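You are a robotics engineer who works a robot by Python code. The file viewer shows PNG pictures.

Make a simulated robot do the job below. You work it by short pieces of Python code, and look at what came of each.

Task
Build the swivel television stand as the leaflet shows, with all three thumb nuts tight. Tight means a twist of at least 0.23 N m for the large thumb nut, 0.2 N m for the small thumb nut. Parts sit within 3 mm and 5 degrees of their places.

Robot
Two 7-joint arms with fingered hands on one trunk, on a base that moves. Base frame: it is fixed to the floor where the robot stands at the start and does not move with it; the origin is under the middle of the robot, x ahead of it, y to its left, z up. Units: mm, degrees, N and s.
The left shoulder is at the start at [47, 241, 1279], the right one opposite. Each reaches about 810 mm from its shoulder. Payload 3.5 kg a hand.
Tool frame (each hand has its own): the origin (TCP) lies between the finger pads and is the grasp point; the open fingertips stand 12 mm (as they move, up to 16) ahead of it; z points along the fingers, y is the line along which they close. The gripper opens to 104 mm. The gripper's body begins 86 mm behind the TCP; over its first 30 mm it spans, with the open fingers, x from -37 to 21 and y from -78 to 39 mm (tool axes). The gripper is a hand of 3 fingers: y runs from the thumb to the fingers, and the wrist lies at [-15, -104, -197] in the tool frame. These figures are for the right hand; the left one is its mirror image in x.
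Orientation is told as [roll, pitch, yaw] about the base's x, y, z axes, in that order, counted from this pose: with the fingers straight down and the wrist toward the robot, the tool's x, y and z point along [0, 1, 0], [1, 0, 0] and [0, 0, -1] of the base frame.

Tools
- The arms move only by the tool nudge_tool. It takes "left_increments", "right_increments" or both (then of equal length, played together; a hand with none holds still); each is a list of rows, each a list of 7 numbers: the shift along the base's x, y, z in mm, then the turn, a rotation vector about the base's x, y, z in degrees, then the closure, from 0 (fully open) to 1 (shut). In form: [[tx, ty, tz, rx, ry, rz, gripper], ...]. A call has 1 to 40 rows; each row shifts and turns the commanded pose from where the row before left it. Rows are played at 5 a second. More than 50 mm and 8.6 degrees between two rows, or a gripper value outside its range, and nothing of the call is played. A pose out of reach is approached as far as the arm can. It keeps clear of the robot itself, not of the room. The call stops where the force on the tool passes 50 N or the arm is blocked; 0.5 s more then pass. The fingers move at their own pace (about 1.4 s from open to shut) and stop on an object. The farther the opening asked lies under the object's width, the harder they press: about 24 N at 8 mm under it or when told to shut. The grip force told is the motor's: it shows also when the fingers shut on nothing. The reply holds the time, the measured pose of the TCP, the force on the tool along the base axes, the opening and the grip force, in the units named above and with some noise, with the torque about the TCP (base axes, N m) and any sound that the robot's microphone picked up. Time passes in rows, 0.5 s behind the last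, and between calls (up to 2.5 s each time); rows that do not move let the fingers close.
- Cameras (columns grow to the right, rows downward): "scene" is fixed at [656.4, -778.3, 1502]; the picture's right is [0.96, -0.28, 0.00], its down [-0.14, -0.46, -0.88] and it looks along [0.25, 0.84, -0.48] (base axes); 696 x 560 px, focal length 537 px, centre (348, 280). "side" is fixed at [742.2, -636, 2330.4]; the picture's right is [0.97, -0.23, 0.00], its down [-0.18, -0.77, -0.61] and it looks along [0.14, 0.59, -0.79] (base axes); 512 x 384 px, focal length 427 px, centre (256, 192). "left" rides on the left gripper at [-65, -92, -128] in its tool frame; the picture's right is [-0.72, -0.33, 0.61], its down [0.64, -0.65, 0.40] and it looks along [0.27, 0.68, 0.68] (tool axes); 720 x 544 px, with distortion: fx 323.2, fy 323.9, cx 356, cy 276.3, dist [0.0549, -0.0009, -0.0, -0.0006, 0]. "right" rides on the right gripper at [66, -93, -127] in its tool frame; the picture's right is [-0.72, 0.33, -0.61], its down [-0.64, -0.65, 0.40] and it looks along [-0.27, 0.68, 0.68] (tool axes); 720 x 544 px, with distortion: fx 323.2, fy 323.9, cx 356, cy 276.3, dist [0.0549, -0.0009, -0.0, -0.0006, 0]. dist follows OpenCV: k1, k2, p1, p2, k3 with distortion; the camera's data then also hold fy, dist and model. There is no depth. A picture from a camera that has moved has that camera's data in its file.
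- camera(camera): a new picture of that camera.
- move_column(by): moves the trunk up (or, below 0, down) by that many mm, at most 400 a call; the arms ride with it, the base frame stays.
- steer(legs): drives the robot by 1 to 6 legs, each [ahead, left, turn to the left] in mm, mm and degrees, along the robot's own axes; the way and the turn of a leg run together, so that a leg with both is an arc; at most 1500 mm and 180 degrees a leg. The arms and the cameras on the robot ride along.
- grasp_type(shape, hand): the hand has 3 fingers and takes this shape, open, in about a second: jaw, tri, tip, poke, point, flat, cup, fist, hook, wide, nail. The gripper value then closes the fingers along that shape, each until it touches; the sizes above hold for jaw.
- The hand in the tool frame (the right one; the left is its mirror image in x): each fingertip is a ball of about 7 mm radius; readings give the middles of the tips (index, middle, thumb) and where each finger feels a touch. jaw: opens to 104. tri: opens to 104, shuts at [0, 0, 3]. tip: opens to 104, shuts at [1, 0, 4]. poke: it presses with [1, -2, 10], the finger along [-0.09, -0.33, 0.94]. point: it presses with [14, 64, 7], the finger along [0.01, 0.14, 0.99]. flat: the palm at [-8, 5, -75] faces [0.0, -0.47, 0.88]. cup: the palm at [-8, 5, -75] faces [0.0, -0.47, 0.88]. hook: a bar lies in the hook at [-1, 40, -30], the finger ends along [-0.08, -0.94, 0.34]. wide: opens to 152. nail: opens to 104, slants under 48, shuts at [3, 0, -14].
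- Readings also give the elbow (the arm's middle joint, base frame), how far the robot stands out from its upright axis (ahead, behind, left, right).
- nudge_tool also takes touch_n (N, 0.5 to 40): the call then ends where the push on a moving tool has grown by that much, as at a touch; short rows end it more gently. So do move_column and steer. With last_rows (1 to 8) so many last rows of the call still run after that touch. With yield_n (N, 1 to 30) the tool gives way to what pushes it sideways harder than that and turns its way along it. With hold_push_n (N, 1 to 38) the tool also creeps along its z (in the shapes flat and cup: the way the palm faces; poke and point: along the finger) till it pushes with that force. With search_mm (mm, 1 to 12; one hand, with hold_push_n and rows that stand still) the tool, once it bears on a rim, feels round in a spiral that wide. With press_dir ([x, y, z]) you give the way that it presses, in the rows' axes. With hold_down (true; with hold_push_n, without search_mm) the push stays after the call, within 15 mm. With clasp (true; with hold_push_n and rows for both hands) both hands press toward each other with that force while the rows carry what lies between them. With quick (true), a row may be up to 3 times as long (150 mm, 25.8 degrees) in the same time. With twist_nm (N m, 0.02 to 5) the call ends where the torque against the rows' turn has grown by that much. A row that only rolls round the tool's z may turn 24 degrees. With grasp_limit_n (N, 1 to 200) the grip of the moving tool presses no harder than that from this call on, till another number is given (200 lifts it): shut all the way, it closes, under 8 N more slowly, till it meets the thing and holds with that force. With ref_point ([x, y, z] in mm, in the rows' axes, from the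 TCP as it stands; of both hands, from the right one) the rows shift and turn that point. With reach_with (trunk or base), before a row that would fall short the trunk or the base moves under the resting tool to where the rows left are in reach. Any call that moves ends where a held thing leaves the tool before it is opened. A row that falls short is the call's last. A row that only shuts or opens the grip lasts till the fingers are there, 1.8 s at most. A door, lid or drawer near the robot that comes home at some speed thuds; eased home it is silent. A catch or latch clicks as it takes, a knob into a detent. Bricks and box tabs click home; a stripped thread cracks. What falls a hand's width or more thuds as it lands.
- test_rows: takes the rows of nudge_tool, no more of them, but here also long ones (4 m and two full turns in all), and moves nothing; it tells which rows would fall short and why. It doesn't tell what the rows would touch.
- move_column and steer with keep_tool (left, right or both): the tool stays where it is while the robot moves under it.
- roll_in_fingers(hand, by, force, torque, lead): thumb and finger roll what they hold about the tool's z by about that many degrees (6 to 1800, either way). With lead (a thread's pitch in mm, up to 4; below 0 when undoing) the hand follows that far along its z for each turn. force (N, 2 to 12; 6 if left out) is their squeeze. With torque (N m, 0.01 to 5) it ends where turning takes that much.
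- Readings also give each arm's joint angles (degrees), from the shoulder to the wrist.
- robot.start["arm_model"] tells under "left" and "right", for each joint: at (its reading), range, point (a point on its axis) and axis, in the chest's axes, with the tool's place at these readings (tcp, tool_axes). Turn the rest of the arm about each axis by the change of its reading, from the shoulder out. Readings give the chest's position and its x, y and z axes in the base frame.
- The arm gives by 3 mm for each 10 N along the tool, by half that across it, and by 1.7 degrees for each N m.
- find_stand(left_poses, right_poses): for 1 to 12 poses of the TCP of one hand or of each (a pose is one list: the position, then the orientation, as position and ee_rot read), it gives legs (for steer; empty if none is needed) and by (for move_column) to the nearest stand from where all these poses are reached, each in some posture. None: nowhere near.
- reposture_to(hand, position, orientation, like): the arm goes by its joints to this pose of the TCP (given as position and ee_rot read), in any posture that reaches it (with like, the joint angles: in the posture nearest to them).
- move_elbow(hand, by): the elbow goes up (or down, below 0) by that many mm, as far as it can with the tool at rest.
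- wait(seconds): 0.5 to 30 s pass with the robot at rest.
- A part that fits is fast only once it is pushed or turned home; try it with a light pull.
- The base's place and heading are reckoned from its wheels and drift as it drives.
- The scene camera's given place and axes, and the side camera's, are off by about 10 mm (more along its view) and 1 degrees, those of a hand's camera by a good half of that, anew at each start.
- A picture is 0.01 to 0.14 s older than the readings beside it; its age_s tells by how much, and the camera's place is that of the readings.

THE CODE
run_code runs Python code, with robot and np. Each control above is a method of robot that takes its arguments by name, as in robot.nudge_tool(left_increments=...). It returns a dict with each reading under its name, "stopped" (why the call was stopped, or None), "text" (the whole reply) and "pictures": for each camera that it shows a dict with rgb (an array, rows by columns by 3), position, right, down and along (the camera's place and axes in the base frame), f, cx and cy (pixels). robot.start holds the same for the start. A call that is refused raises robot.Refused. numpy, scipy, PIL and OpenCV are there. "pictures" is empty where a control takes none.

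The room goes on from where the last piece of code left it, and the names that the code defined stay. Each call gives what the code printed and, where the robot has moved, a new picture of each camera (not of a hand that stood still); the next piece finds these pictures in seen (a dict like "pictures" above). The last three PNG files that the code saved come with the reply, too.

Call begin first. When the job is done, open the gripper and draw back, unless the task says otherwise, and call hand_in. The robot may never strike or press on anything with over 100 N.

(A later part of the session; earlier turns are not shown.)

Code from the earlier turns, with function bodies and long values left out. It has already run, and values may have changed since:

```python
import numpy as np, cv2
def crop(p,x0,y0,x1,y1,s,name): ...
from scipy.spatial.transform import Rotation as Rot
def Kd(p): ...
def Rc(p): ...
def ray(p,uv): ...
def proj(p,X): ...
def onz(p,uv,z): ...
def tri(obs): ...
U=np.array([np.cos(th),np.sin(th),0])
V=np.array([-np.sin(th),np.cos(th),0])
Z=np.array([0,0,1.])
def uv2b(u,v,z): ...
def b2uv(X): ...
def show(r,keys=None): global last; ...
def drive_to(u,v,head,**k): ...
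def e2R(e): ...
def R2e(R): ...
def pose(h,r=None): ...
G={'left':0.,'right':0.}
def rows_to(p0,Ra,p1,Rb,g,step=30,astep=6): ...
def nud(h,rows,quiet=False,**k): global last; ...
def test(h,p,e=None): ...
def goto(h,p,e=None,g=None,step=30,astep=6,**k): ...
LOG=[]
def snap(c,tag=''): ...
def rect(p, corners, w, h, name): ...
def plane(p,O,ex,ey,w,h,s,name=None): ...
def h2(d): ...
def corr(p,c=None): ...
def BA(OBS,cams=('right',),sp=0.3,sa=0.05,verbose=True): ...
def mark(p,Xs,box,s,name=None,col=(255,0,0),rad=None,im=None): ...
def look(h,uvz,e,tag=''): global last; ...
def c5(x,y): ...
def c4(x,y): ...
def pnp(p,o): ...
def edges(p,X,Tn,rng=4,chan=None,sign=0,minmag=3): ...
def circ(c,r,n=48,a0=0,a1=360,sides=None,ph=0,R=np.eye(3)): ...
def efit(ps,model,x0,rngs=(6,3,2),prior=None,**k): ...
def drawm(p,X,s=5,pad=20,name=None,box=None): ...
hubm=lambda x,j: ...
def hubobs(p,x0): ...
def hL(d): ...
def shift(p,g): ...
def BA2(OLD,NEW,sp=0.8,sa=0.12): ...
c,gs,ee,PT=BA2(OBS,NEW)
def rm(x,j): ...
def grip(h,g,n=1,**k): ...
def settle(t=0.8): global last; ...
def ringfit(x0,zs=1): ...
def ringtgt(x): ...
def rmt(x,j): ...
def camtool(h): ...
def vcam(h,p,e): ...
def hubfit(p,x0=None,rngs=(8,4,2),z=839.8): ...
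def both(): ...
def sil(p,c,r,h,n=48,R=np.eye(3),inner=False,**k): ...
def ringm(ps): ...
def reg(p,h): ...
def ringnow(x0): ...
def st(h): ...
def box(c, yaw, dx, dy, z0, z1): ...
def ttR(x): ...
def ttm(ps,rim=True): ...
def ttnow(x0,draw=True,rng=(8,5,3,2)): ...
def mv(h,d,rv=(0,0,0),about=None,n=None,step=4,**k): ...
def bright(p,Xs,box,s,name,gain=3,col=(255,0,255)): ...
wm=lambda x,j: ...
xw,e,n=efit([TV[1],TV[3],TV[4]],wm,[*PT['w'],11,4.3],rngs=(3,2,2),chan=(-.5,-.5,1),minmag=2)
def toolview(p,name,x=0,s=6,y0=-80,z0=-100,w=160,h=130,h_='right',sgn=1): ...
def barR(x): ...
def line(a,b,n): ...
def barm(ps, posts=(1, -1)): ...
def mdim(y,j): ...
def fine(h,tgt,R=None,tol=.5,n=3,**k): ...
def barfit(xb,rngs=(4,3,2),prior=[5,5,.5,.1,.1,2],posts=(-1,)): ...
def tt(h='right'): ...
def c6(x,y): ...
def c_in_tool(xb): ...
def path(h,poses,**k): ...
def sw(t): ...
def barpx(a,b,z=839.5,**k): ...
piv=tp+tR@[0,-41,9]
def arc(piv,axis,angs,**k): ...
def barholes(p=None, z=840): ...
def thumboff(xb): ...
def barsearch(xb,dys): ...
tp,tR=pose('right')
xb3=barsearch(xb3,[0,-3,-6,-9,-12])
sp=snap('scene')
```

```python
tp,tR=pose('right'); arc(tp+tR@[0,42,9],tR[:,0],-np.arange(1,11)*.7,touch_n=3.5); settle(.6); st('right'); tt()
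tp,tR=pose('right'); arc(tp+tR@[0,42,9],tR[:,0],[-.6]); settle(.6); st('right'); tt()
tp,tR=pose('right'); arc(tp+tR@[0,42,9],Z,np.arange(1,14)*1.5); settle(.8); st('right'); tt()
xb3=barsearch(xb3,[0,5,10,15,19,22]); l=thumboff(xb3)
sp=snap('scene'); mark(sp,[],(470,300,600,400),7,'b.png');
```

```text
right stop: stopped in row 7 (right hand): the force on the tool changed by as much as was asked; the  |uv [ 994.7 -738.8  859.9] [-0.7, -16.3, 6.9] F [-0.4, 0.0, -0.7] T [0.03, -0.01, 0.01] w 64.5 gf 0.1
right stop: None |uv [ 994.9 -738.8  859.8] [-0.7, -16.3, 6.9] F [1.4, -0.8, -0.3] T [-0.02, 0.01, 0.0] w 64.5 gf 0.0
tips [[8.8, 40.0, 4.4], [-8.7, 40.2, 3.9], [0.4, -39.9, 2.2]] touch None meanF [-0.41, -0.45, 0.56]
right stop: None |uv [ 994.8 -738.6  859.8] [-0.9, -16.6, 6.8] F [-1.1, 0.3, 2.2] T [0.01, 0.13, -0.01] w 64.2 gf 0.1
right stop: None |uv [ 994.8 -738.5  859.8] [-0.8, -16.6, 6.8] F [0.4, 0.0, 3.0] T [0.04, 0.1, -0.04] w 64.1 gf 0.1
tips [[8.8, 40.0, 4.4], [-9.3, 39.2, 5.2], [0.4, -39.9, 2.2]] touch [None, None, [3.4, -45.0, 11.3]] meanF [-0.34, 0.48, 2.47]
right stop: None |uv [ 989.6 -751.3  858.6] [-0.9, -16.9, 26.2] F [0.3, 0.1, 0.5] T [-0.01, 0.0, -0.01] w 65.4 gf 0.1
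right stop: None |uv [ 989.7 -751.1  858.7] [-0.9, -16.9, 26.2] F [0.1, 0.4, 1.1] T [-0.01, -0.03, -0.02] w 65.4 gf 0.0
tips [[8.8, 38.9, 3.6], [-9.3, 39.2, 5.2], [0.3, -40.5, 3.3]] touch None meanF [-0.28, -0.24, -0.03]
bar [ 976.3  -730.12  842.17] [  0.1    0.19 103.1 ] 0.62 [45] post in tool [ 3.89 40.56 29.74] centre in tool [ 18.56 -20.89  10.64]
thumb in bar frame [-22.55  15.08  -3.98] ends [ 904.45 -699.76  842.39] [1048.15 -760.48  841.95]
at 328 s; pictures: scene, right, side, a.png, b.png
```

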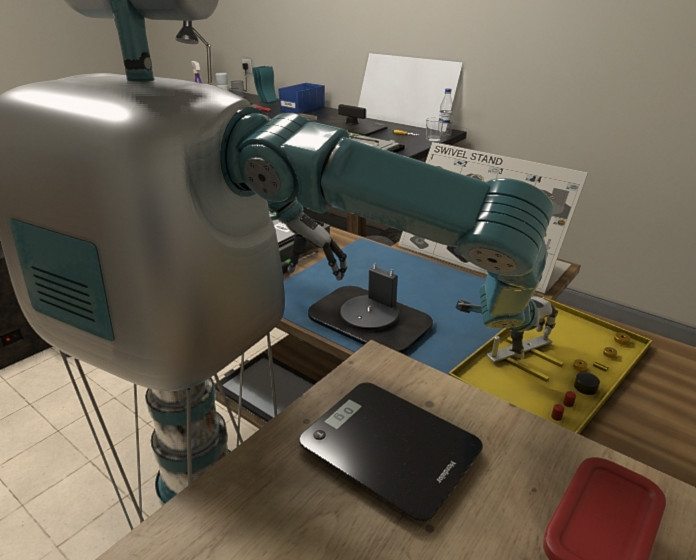

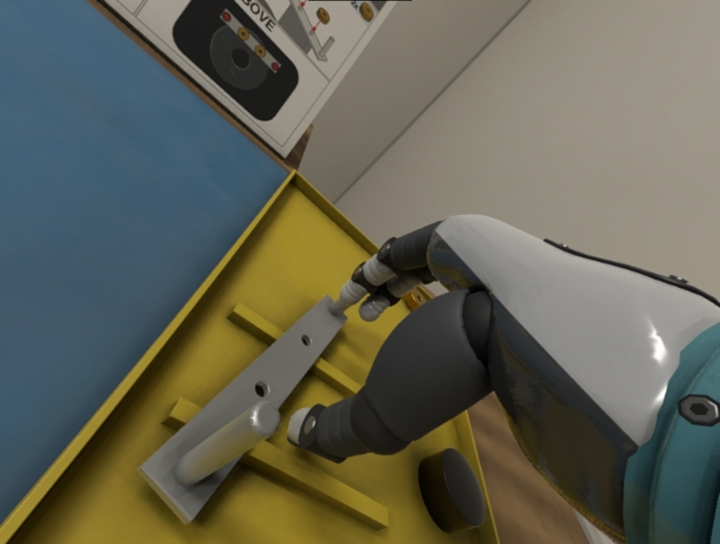

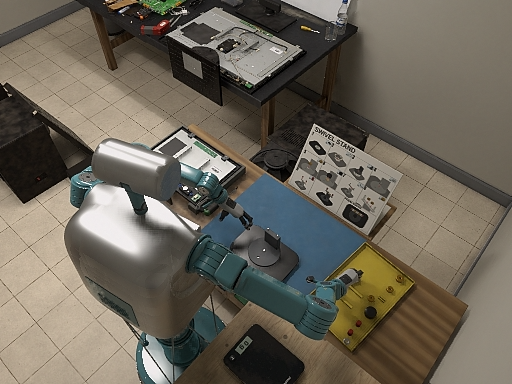

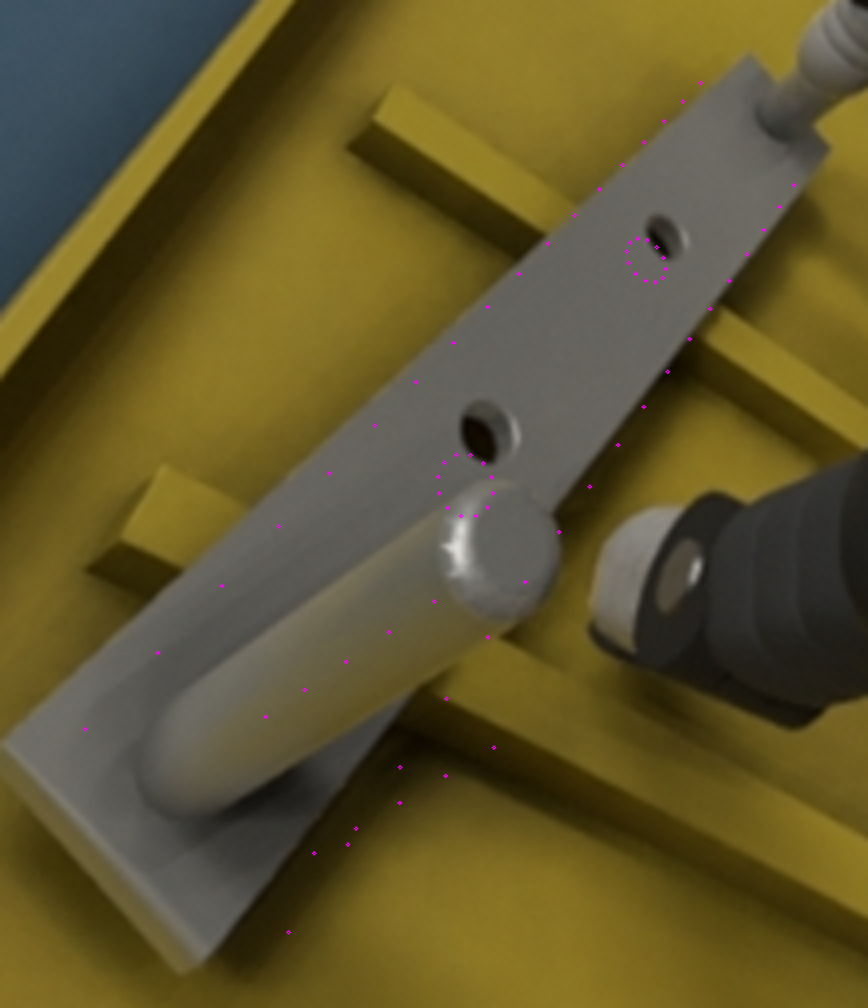

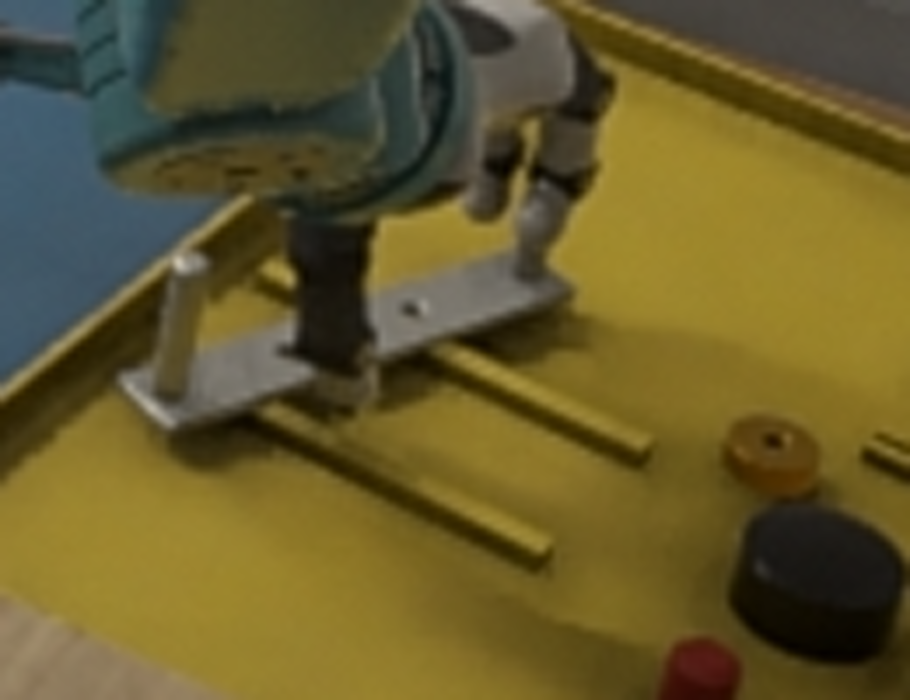

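```python
mv('right',uv2b(-4,-3,3),n=2); mv('right',(0,0,30),step=5,touch_n=4); mv('right',(0,0,40),step=15)
goto('right',uv2b(900,-800,940),[0,0,-20]); settle(1)
p=corr(snap('right')); plane(p,uv2b(1080,-650,838),-V,-U,280,300,3.5,'a.png');
```

```text
right stop: None |uv [ 985.3 -754.6  862.8] [-0.8, -16.9, 26.3] F [0.3, -0.3, 0.0] T [-0.03, 0.0, 0.01] w 65.4 gf 0.1
right stop: None |uv [ 985.8 -754.1  893.8] [-0.8, -16.9, 26.2] F [-0.5, 1.0, 1.1] T [-0.01, -0.03, 0.0] w 65.4 gf 0.1
right stop: None |uv [ 985.8 -755.3  931.8] [-0.8, -16.9, 26.2] F [-0.1, -0.6, -0.3] T [0.0, 0.04, 0.02] w 65.4 gf 0.1
right stop: None |uv [ 899.9 -798.2  939.2] [0.0, 0.0, -20.1] F [-0.4, -0.8, 0.0] T [-0.03, 0.01, 0.01] w 65.2 gf 0.0
at 334 s; pictures: scene, right, side, a.png
```

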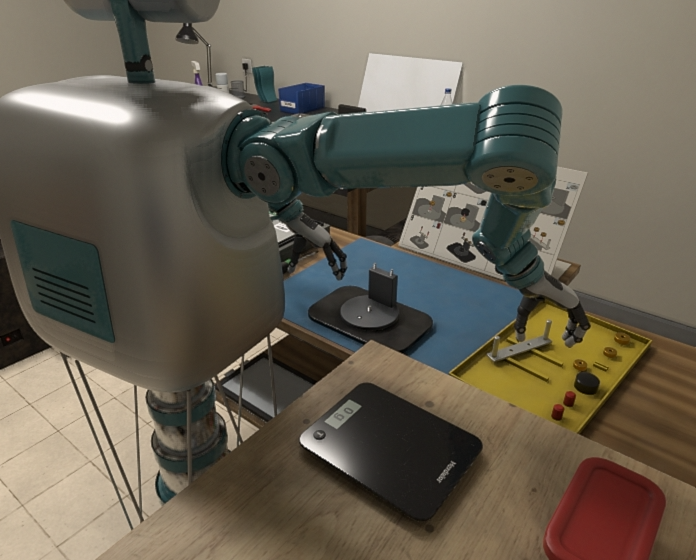

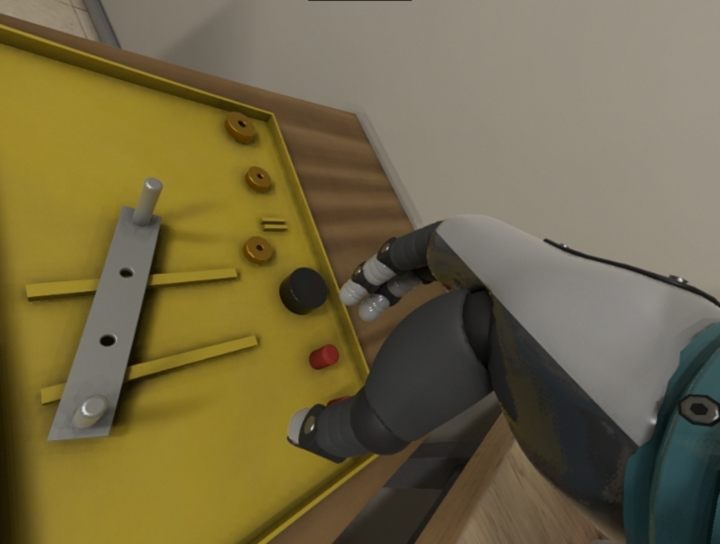

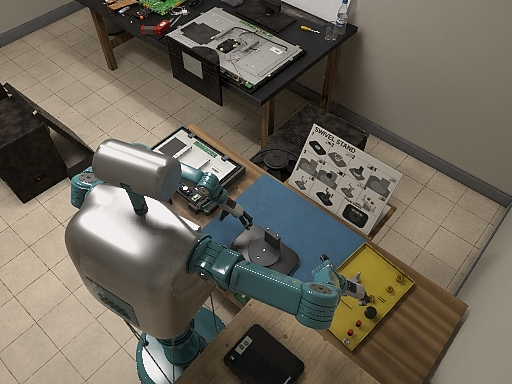

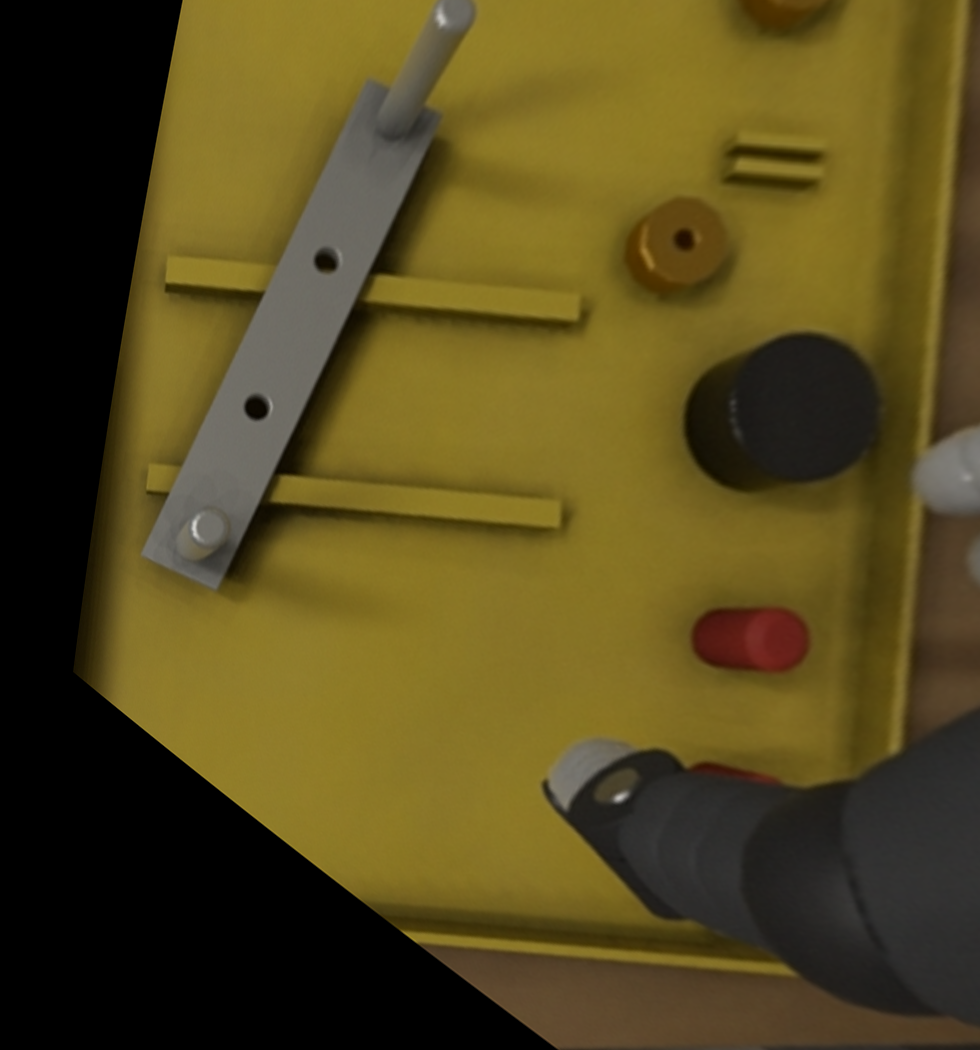

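```python
last=robot.grasp_type(shape='poke',hand='right'); G['right']=0; print(last['right_fingertips'],last['right_grip_width'])
goto('right',uv2b(850,-800,950),[0,0,-50]); settle(.8); sp=corr(shift(snap('scene'),gs)); toolview(sp,'b.png',x=0,s=5)
Rr=e2R([0,0,-59]); goto('right',uv2b(820,-869,875),Rr,step=15); settle(1)
wm=lambda x,j:(np.r_[circ(x[:3],12.2,32)[0],circ(x[:3],4.1,16)[0]],np.r_[circ(x[:3],12,32)[1],circ(x[:3],4.2,16)[1]])
def washfit(x0,rngs=(6,3,2),zs=.3,name='a.png'):
    p=corr(snap('right')); x,e,n=efit([p],wm,x0,rngs=rngs,chan=(-.5,-.5,1),minmag=2,prior=[9,9,zs]); tp,tR=pose('right')
    print('washer',b2uv(x),e,n,'tool',tR.T@(x-tp)); drawm(p,wm(x,0)[0],s=7,pad=45,name=name); return x
XW=washfit(np.array([*xw[:2],827.8])); tt()
```

```text
[[0.9, 6.8, 4.5], [-8.4, -3.4, -42.2], [10.8, 2.1, -39.1]] 0.0
right stop: None |uv [ 849.5 -801.7  951. ] [0.3, 0.0, -50.0] F [-0.1, -0.3, 0.2] T [0.0, 0.01, 0.0] w 0.0 gf 0.1
right stop: None |uv [ 819.8 -868.2  876.2] [0.3, 0.2, -58.8] F [-0.3, 0.3, 0.3] T [-0.03, -0.03, -0.01] w 0.0 gf 0.1
washer [ 820.93 -866.49  827.82] 0.19 [48] tool [ 0.69 -1.37 48.58]
tips [[1.8, -0.4, 2.9], [-8.4, -4.3, -46.0], [6.0, -3.2, -40.6]] touch None meanF [0.04, 0.01, 0.01]
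at 341 s; pictures: scene, right, side, b.png, a.png
```

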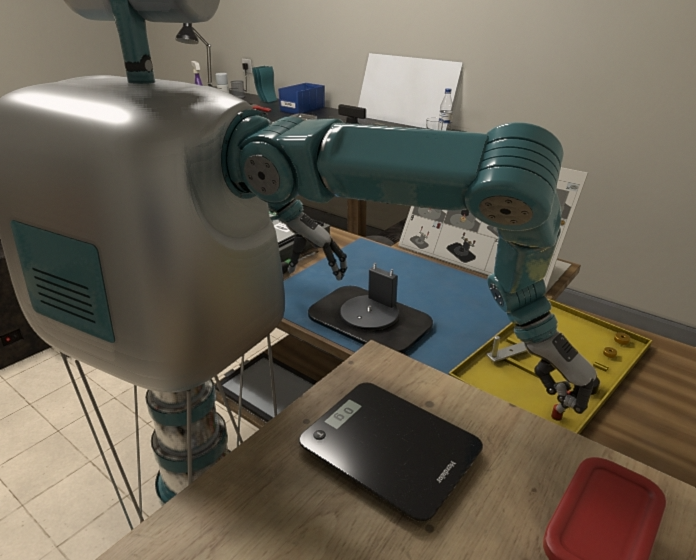

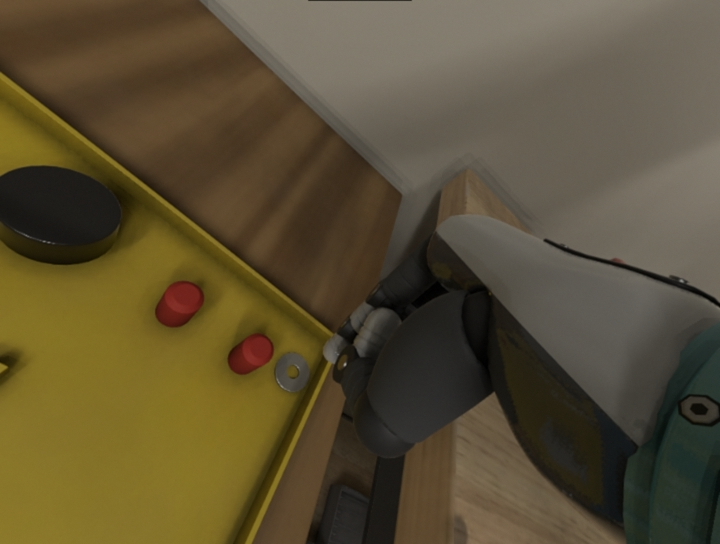

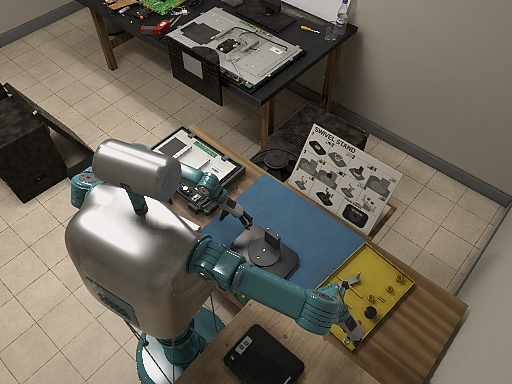

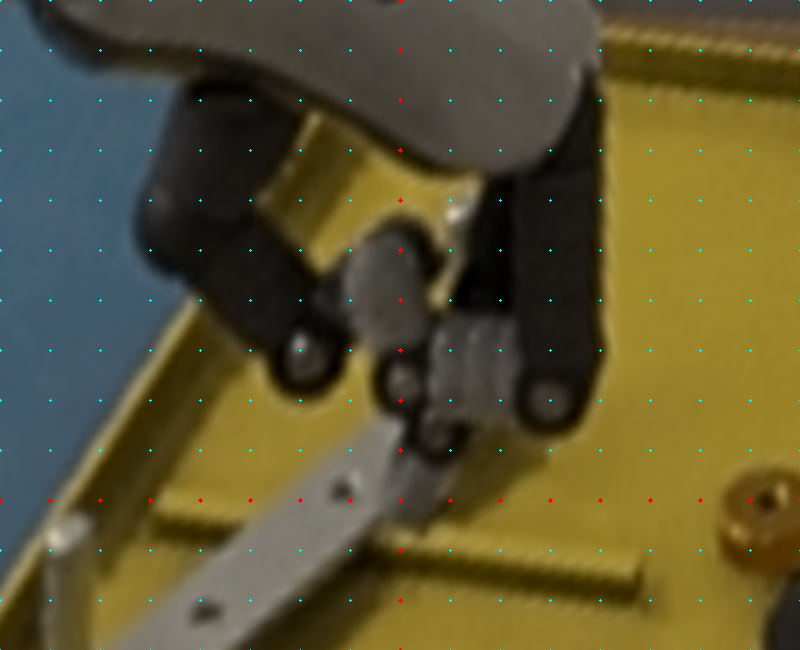

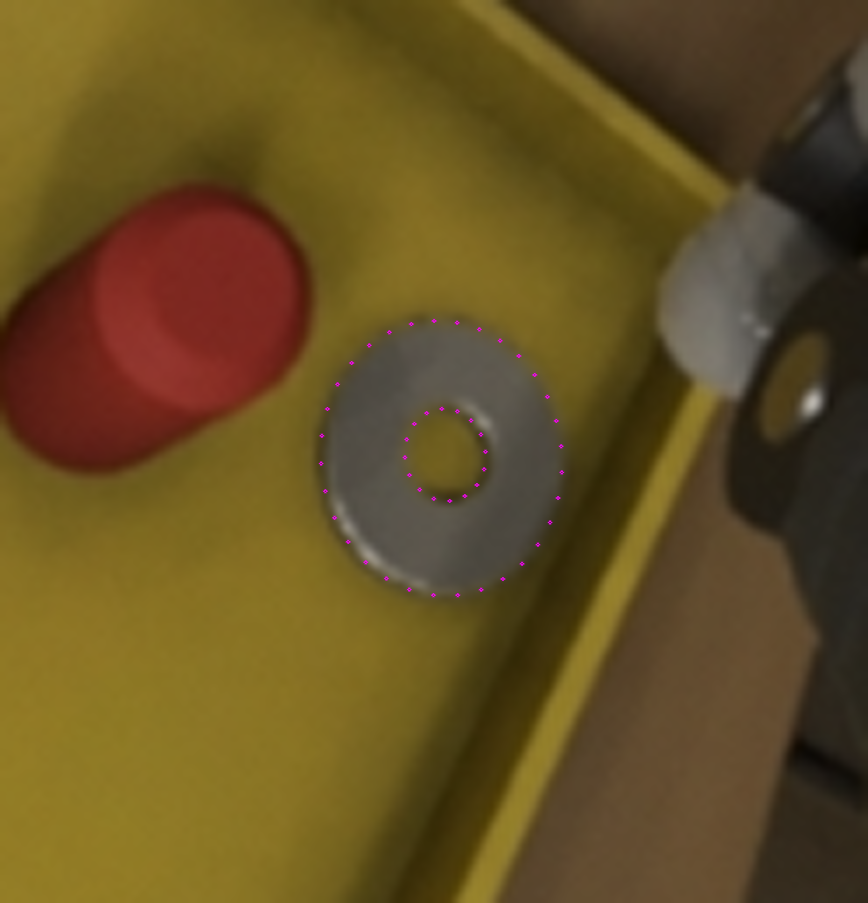

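```python
tgt=XW-Rr@[1.5,0,0]
fine('right',[tgt[0],tgt[1],843],Rr,touch_n=4)
nud('right',[[0,0,-.8,0,0,0,0]]*14,touch_n=3); settle(.5); st('right'); tt()
d=uv2b(3.5,20,0)
nud('right',[[*(d/8),0,0,0,0]]*8,hold_push_n=2); settle(.5); st('right'); tt()
XW2=washfit(XW+d,rngs=(10,6,3,2))
```

```text
right stop: None |uv [ 820.1 -866.5  842.4] [0.2, 0.1, -58.9] F [-0.2, 0.2, -0.6] T [0.04, 0.0, 0.03] w 0.0 gf 0.0
right stop: stopped in row 12 (right hand): the force on the tool changed by as much as was asked; the |uv [ 818.7 -867.9  835.5] [0.3, 0.2, -58.9] F [0.2, -0.6, 0.2] T [0.03, 0.05, 0.0] w 0.0 gf 0.2
right stop: None |uv [ 818.8 -867.8  835.6] [0.3, 0.1, -59.0] F [-0.8, 0.7, 0.7] T [-0.01, -0.01, 0.01] w 0.0 gf 0.0
tips [[2.9, 0.1, 3.1], [-8.4, -4.3, -46.0], [6.0, -3.2, -40.6]] touch [[-1.8, 2.4, 9.8], None, None] meanF [-0.44, 0.43, 0.92]
right stop: None |uv [ 821.1 -847.4  837.2] [0.4, 0.0, -58.9] F [0.5, 0.5, 0.3] T [0.0, 0.04, 0.0] w 0.0 gf 0.1
right stop: None |uv [ 821.1 -847.5  837.1] [0.3, 0.1, -59.0] F [-0.1, -0.2, 0.0] T [0.02, 0.02, 0.0] w 0.0 gf 0.0
tips [[2.3, -0.1, 2.9], [-8.4, -4.3, -46.0], [6.0, -3.2, -40.6]] touch [[-1.9, 2.2, 9.9], None, None] meanF [0.51, -0.5, 1.0]
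washer [ 823.17 -852.61  827.82] 0.29 [27] tool [2.48 4.95 9.28]
at 352 s; pictures: scene, right, side, a.png
```

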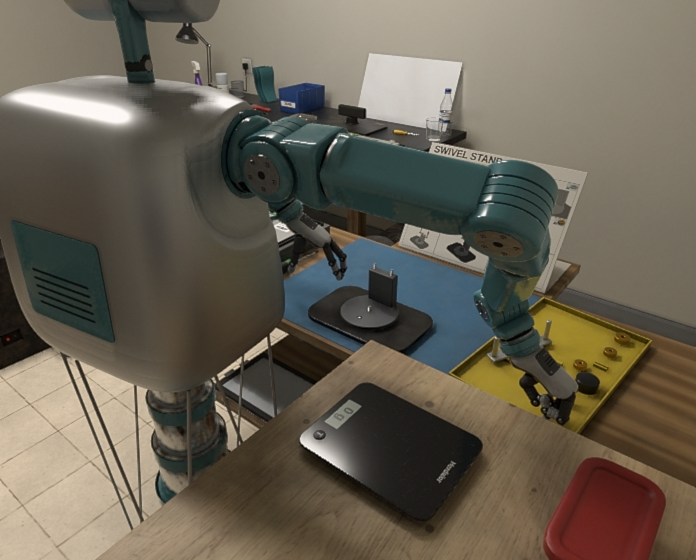

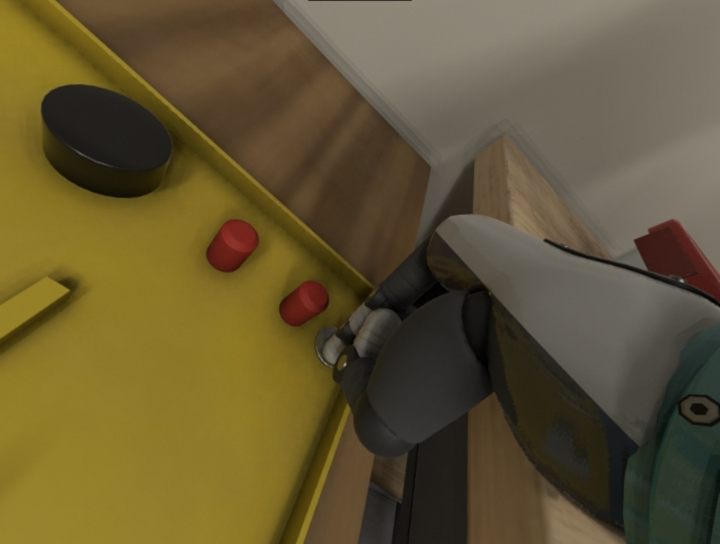

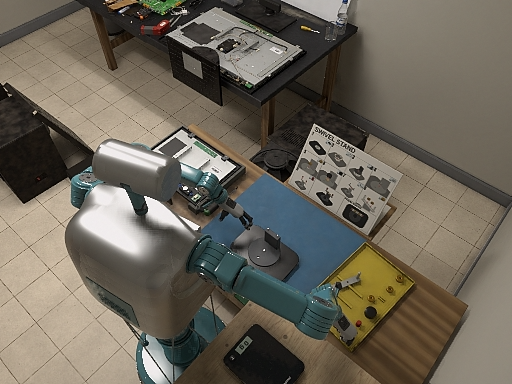

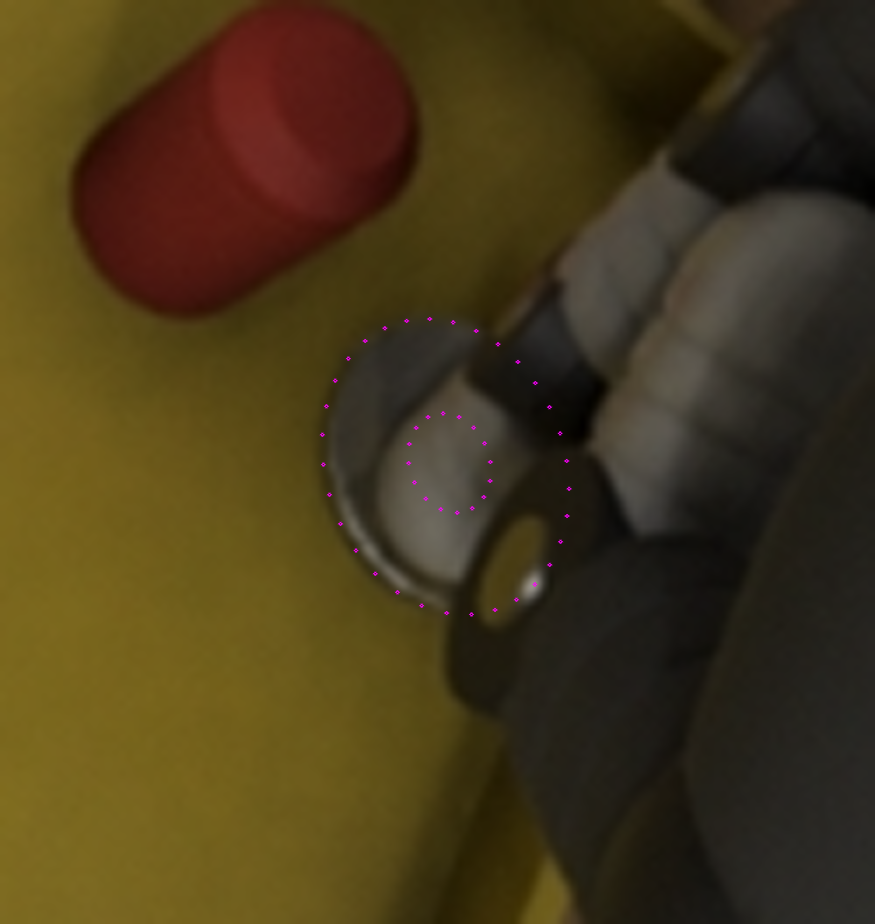

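```python
d=uv2b(5,25,0)
nud('right',[[0,0,0,0,0,0,0]]*2+[[*(d/10),0,0,0,0]]*10,hold_push_n=3); settle(.5); st('right'); tt()
tp,tR=pose('right'); XW2=washfit(np.array([*(tp+tR@[2.5,6,9])[:2],827.8]),rngs=(10,6,3,2))
```

```text
right stop: None |uv [ 828.5 -822.   836.1] [0.3, 0.1, -59.0] F [-0.3, -0.2, 0.3] T [-0.02, -0.03, -0.04] w 0.0 gf 0.1
right stop: None |uv [ 828.4 -822.1  836.1] [0.3, 0.0, -58.9] F [0.3, -0.2, -0.5] T [0.01, 0.01, 0.01] w 0.0 gf 0.0
tips [[2.3, 1.1, 2.5], [-8.4, -4.3, -46.0], [6.0, -3.2, -40.6]] touch None meanF [0.28, 0.4, -0.02]
washer [ 827.9  -825.5   827.79] 0.26 [27] tool [-0.23  3.41  8.31]
at 356 s; pictures: scene, right, side, a.png
```

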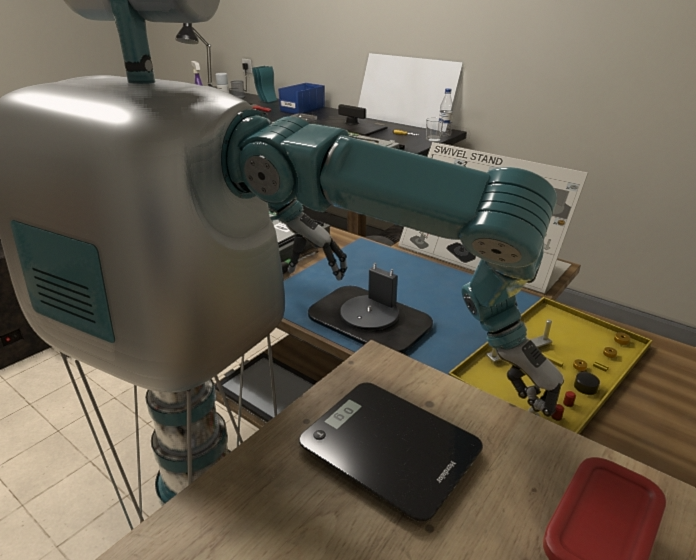

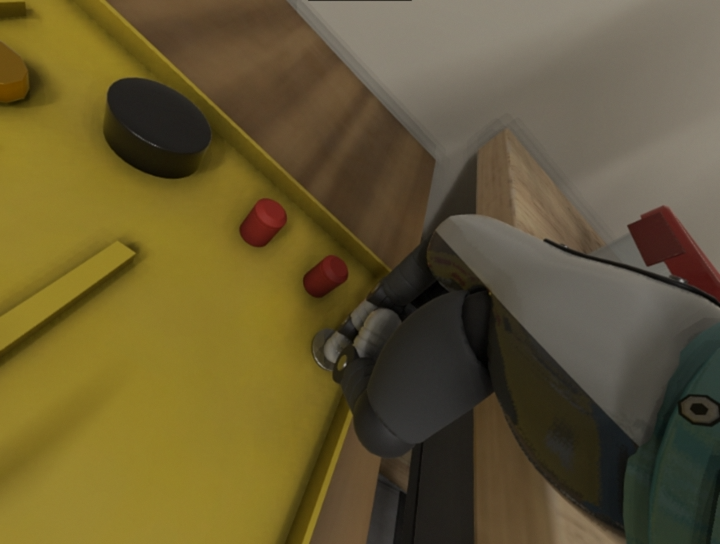

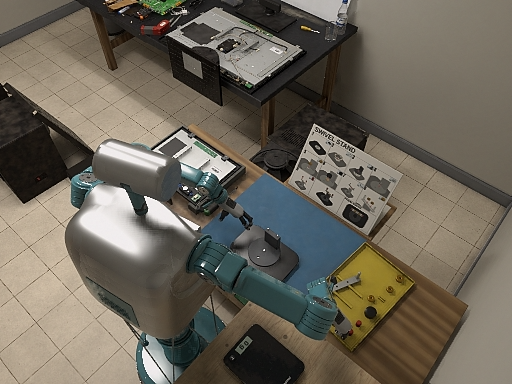

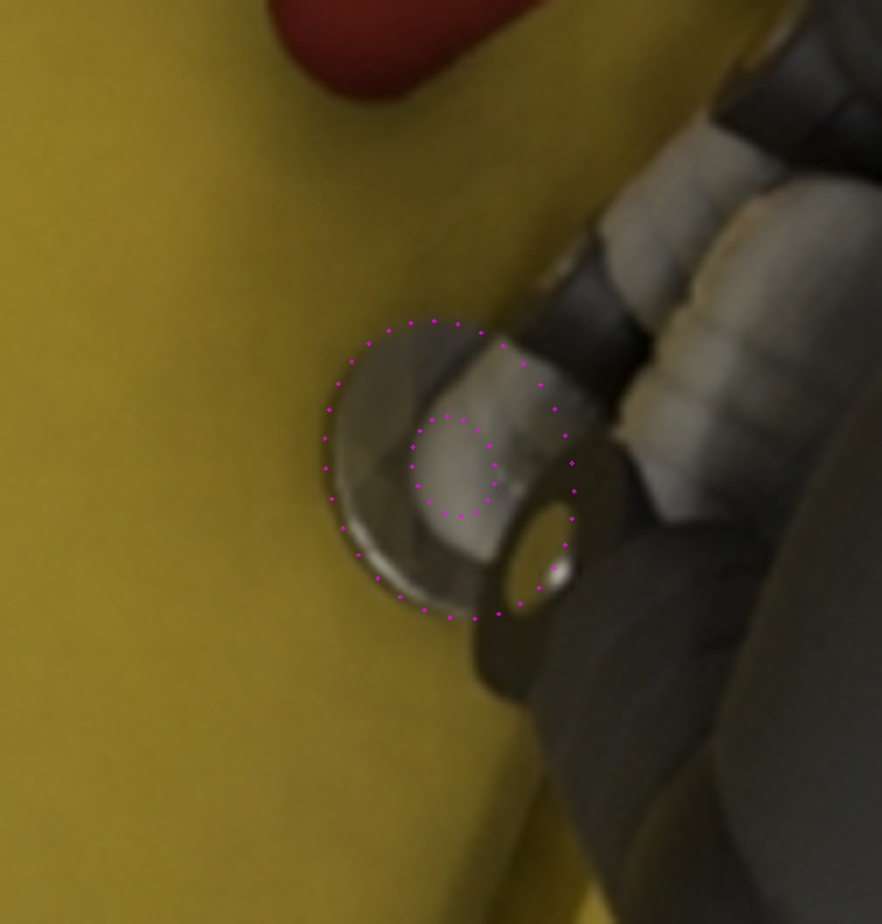

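```python
d=uv2b(32,50,0)
nud('right',[[0,0,0,0,0,0,0]]*2+[[*(d/22),0,0,0,0]]*22,hold_push_n=3); settle(.5); st('right'); tt()
tp,tR=pose('right'); XW2=np.array([*(tp+tR@[0,4,9])[:2],827.8])
nud('right',[[0,0,3,0,0,0,0]]*3+[[0,0,12,0,0,0,0]]*3); settle(.8)
XW=washfit(XW2,rngs=(10,6,3,2))
```

```text
right stop: None |uv [ 859.2 -771.   835.1] [0.3, 0.0, -58.9] F [0.3, 0.6, 0.8] T [0.01, -0.01, 0.01] w 0.0 gf 0.0
right stop: None |uv [ 859.1 -771.   835.5] [0.3, 0.0, -58.9] F [-0.5, 0.9, 2.3] T [0.0, 0.01, -0.01] w 0.0 gf 0.1
tips [[2.1, 1.2, 3.7], [-8.4, -4.3, -46.0], [6.0, -3.2, -40.6]] touch [[2.0, 0.7, 10.2], None, None] meanF [0.26, 0.13, 0.86]
right stop: None |uv [ 858.1 -771.4  880.4] [0.3, 0.1, -59.0] F [-0.6, 0.3, 1.1] T [0.02, 0.01, 0.01] w 0.0 gf 0.0
washer [ 858.46 -775.53  827.83] 0.21 [48] tool [ 0.39  4.05 52.68]
at 364 s; pictures: scene, right, side, a.png
```

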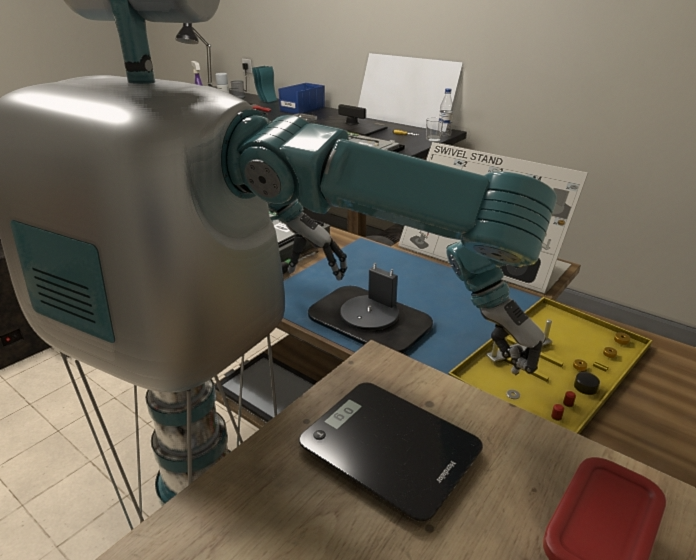

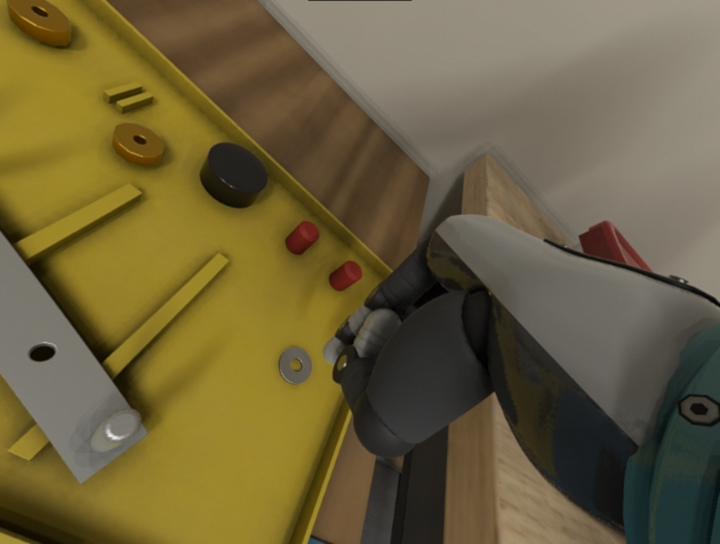

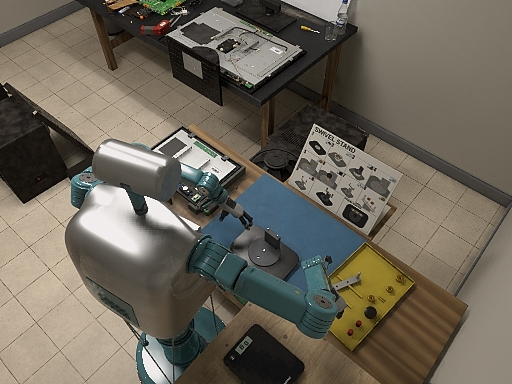

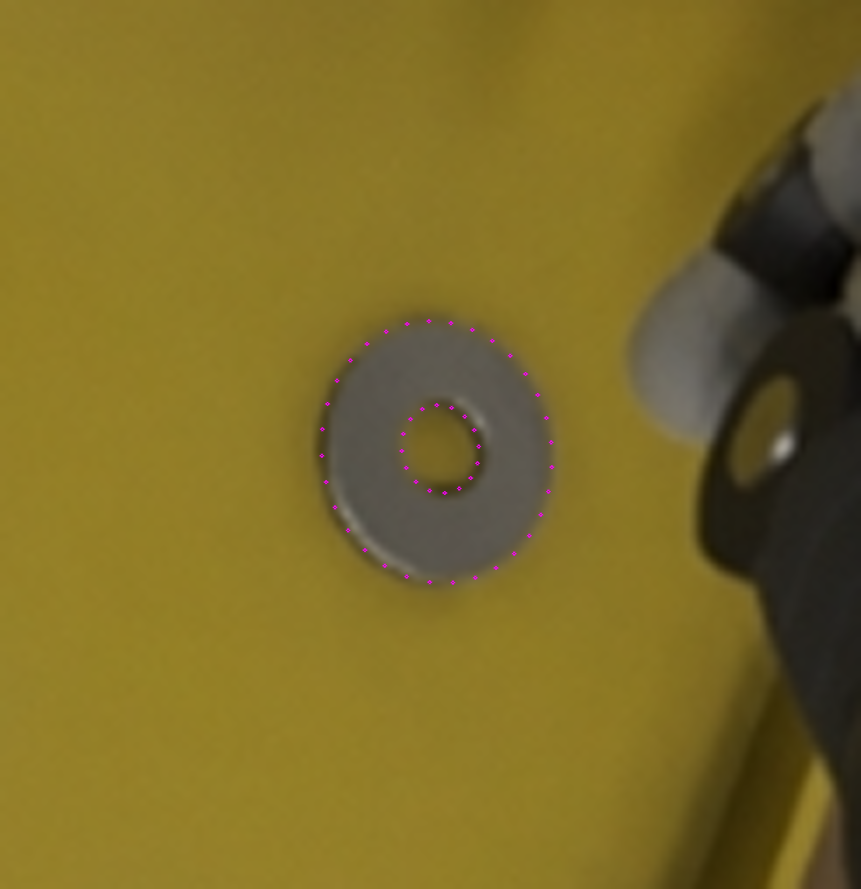

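```python
for yaw in (126,115,100): print(yaw,test('right',uv2b(890,-423,860),[0,0,yaw])['text'].split('\n')[0])
last=robot.grasp_type(shape='nail',hand='right'); G['right']=0; grip('right',.68,grasp_limit_n=5); tt()
Rr=e2R([0,0,-50]); WT=np.array([2.,-.7,0]); tgt=XW-Rr@WT
goto('right',[tgt[0],tgt[1],845],Rr,step=12); settle(.6); XW=washfit(XW); tgt=XW-Rr@WT
fine('right',[tgt[0],tgt[1],824],Rr,touch_n=4); XW=washfit(XW); tt()
```

```text
126 right hand would fall short: row 19, 20, 21, 22 (row 19: joint 7 at its end (1 is at the shoulder); short by 7.0 mm and 4.0 degrees; another posture of the arm reaches the last pose; with reach_with the robot looks for a place from which the rows are in reach)
115 every row is in reach
100 every row is in reach
right stop: None |uv [ 858.1 -771.4  880.4] [0.3, 0.1, -59.0] F [-0.7, 0.7, 0.3] T [0.0, -0.01, 0.01] w 35.2 gf 0.0
tips [[1.8, 24.3, -14.4], [-8.4, -4.3, -46.0], [2.2, -25.8, -15.8]] touch None meanF [0.05, 0.06, 0.14]
right stop: None |uv [ 856.8 -775.7  844.2] [0.0, -0.2, -49.8] F [0.4, 0.0, 0.0] T [0.01, -0.03, 0.03] w 35.2 gf 0.1
washer [ 858.51 -775.21  827.83] 0.21 [48] tool [ 1.9  -0.4  16.66]
right stop: None |uv [ 858.  -774.7  824.5] [-0.1, -0.2, -50.0] F [-0.1, -0.4, 1.0] T [0.01, 0.02, -0.01] w 35.2 gf 0.0
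washer [ 857.74 -777.62  827.87] 0.21 [45] tool [-0.49  2.92 -3.36]
tips [[1.8, 24.3, -14.4], [-8.4, -4.3, -46.0], [2.5, -24.7, -14.9]] touch None meanF [0.03, -0.02, -0.06]
at 373 s; pictures: scene, right, side, a.png
```

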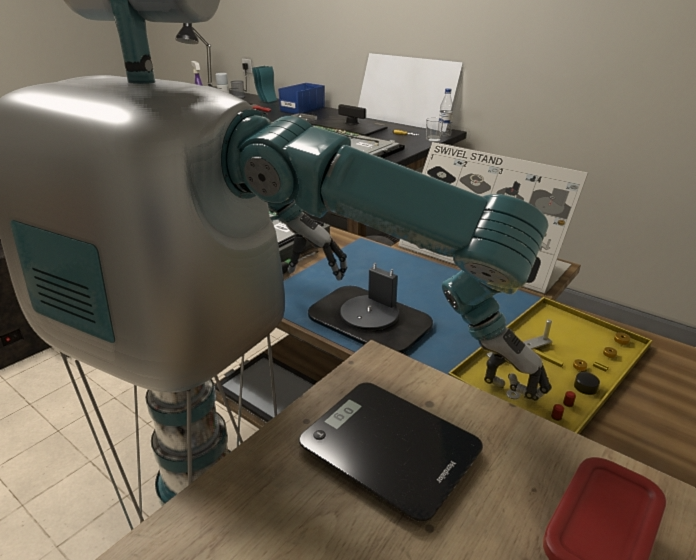

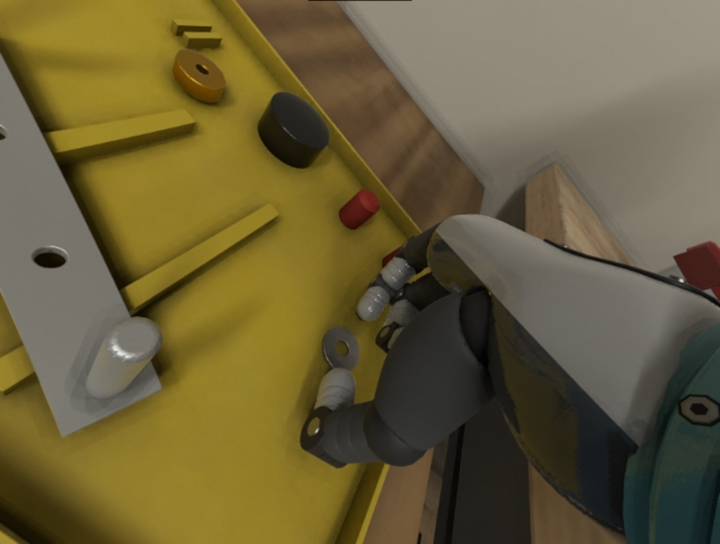

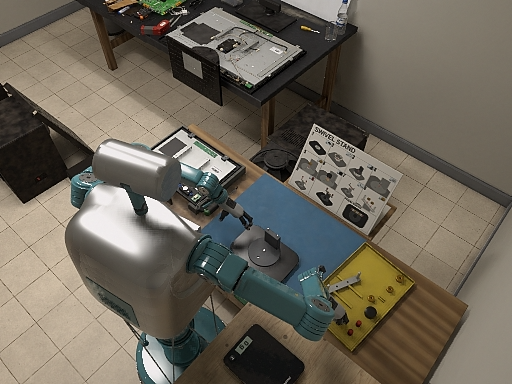

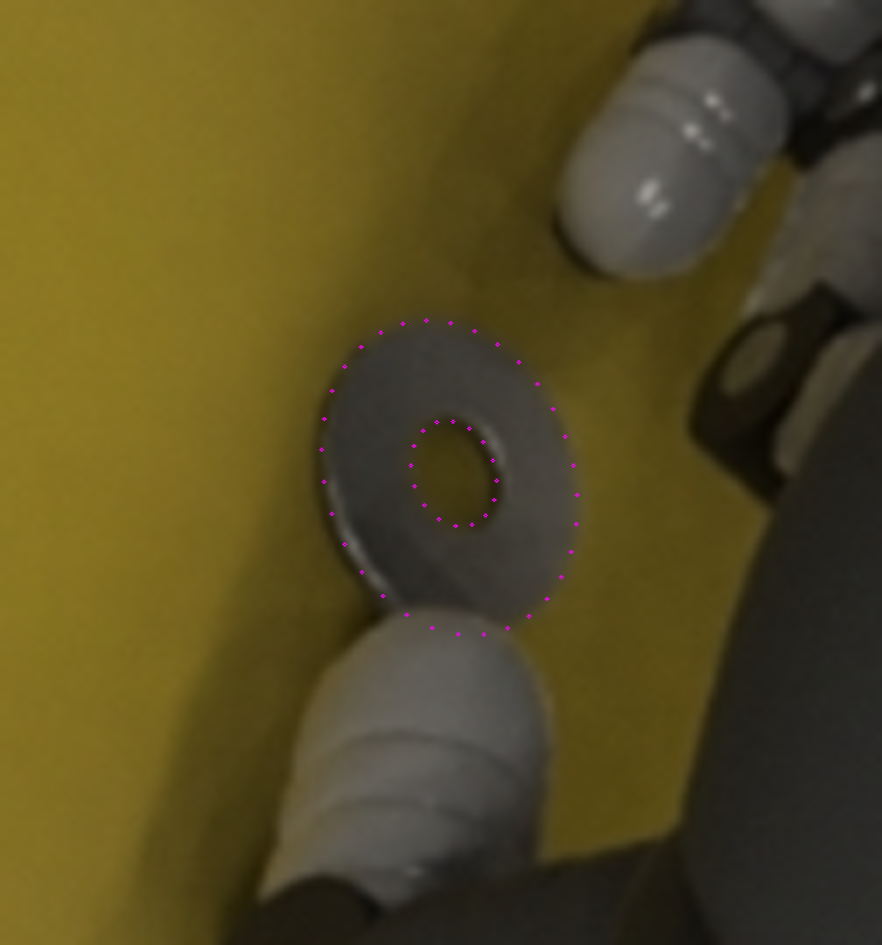

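```python
ts=[];Rs=[]
for p in LOG[-60:]:
    if p['cam']=='right':
        tp,tR=p['right_pose']; ts.append(tR.T@(p['position']-tp)); Rs.append(Rot.from_matrix(Rc(p)@tR))
print(np.median(ts,0),np.std(ts,0)); tnom=np.median(ts,0); Rnom=Rot.concatenate(Rs).mean().as_matrix()
def rsnap(tp=None,tR=None):
    """right picture with the camera placed from the last readings and a fixed mounting"""
    p=snap('right')
    if tp is None: tp,tR=pose('right')
    q=dict(p); q['position']=tp+tR@tnom; q['right'],q['down'],q['along']=Rnom@tR.T; return corr(q)
def washfit(x0,rngs=(6,3,2),zs=.3,name='a.png'):
    p=rsnap(); x,e,n=efit([p],wm,x0,rngs=rngs,chan=(-.5,-.5,1),minmag=2,prior=[9,9,zs]); tp,tR=pose('right')
    print('washer',b2uv(x),e,n,'tool',tR.T@(x-tp)); drawm(p,wm(x,0)[0],s=7,pad=45,name=name); return x
nud('right',[[0,0,-.8,0,0,0,.68]]*12,touch_n=3); settle(.6); st('right'); tt()
XW=washfit(XW); _=washfit(XW,zs=10)
```

```text
[  65.54  -93.75 -128.29] [1.2  1.01 1.16]
right stop: stopped in row 12 (right hand): the force on the tool changed by as much as was asked; the |uv [ 857.4 -776.4  817. ] [0.0, -0.1, -50.0] F [-0.7, 0.1, -0.2] T [-0.01, -0.01, -0.02] w 32.5 gf 5.7
right stop: None |uv [ 857.5 -776.6  817.4] [0.0, -0.2, -50.0] F [-0.7, -0.1, 0.9] T [-0.01, 0.01, -0.01] w 33.1 gf 0.1
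tips [[1.5, 23.7, -14.1], [-8.8, -4.5, -46.8], [1.2, -24.2, -15.8]] touch [[5.6, 19.6, -6.5], None, None] meanF [0.16, 0.01, 0.42]
washer [ 857.19 -777.81  827.92] 0.21 [45] tool [ -0.42   1.27 -10.52]
washer [ 857.8  -776.73  829.38] 0.19 [46] tool [  0.26   0.24 -11.98]
at 376 s; pictures: scene, right, side, a.png
```

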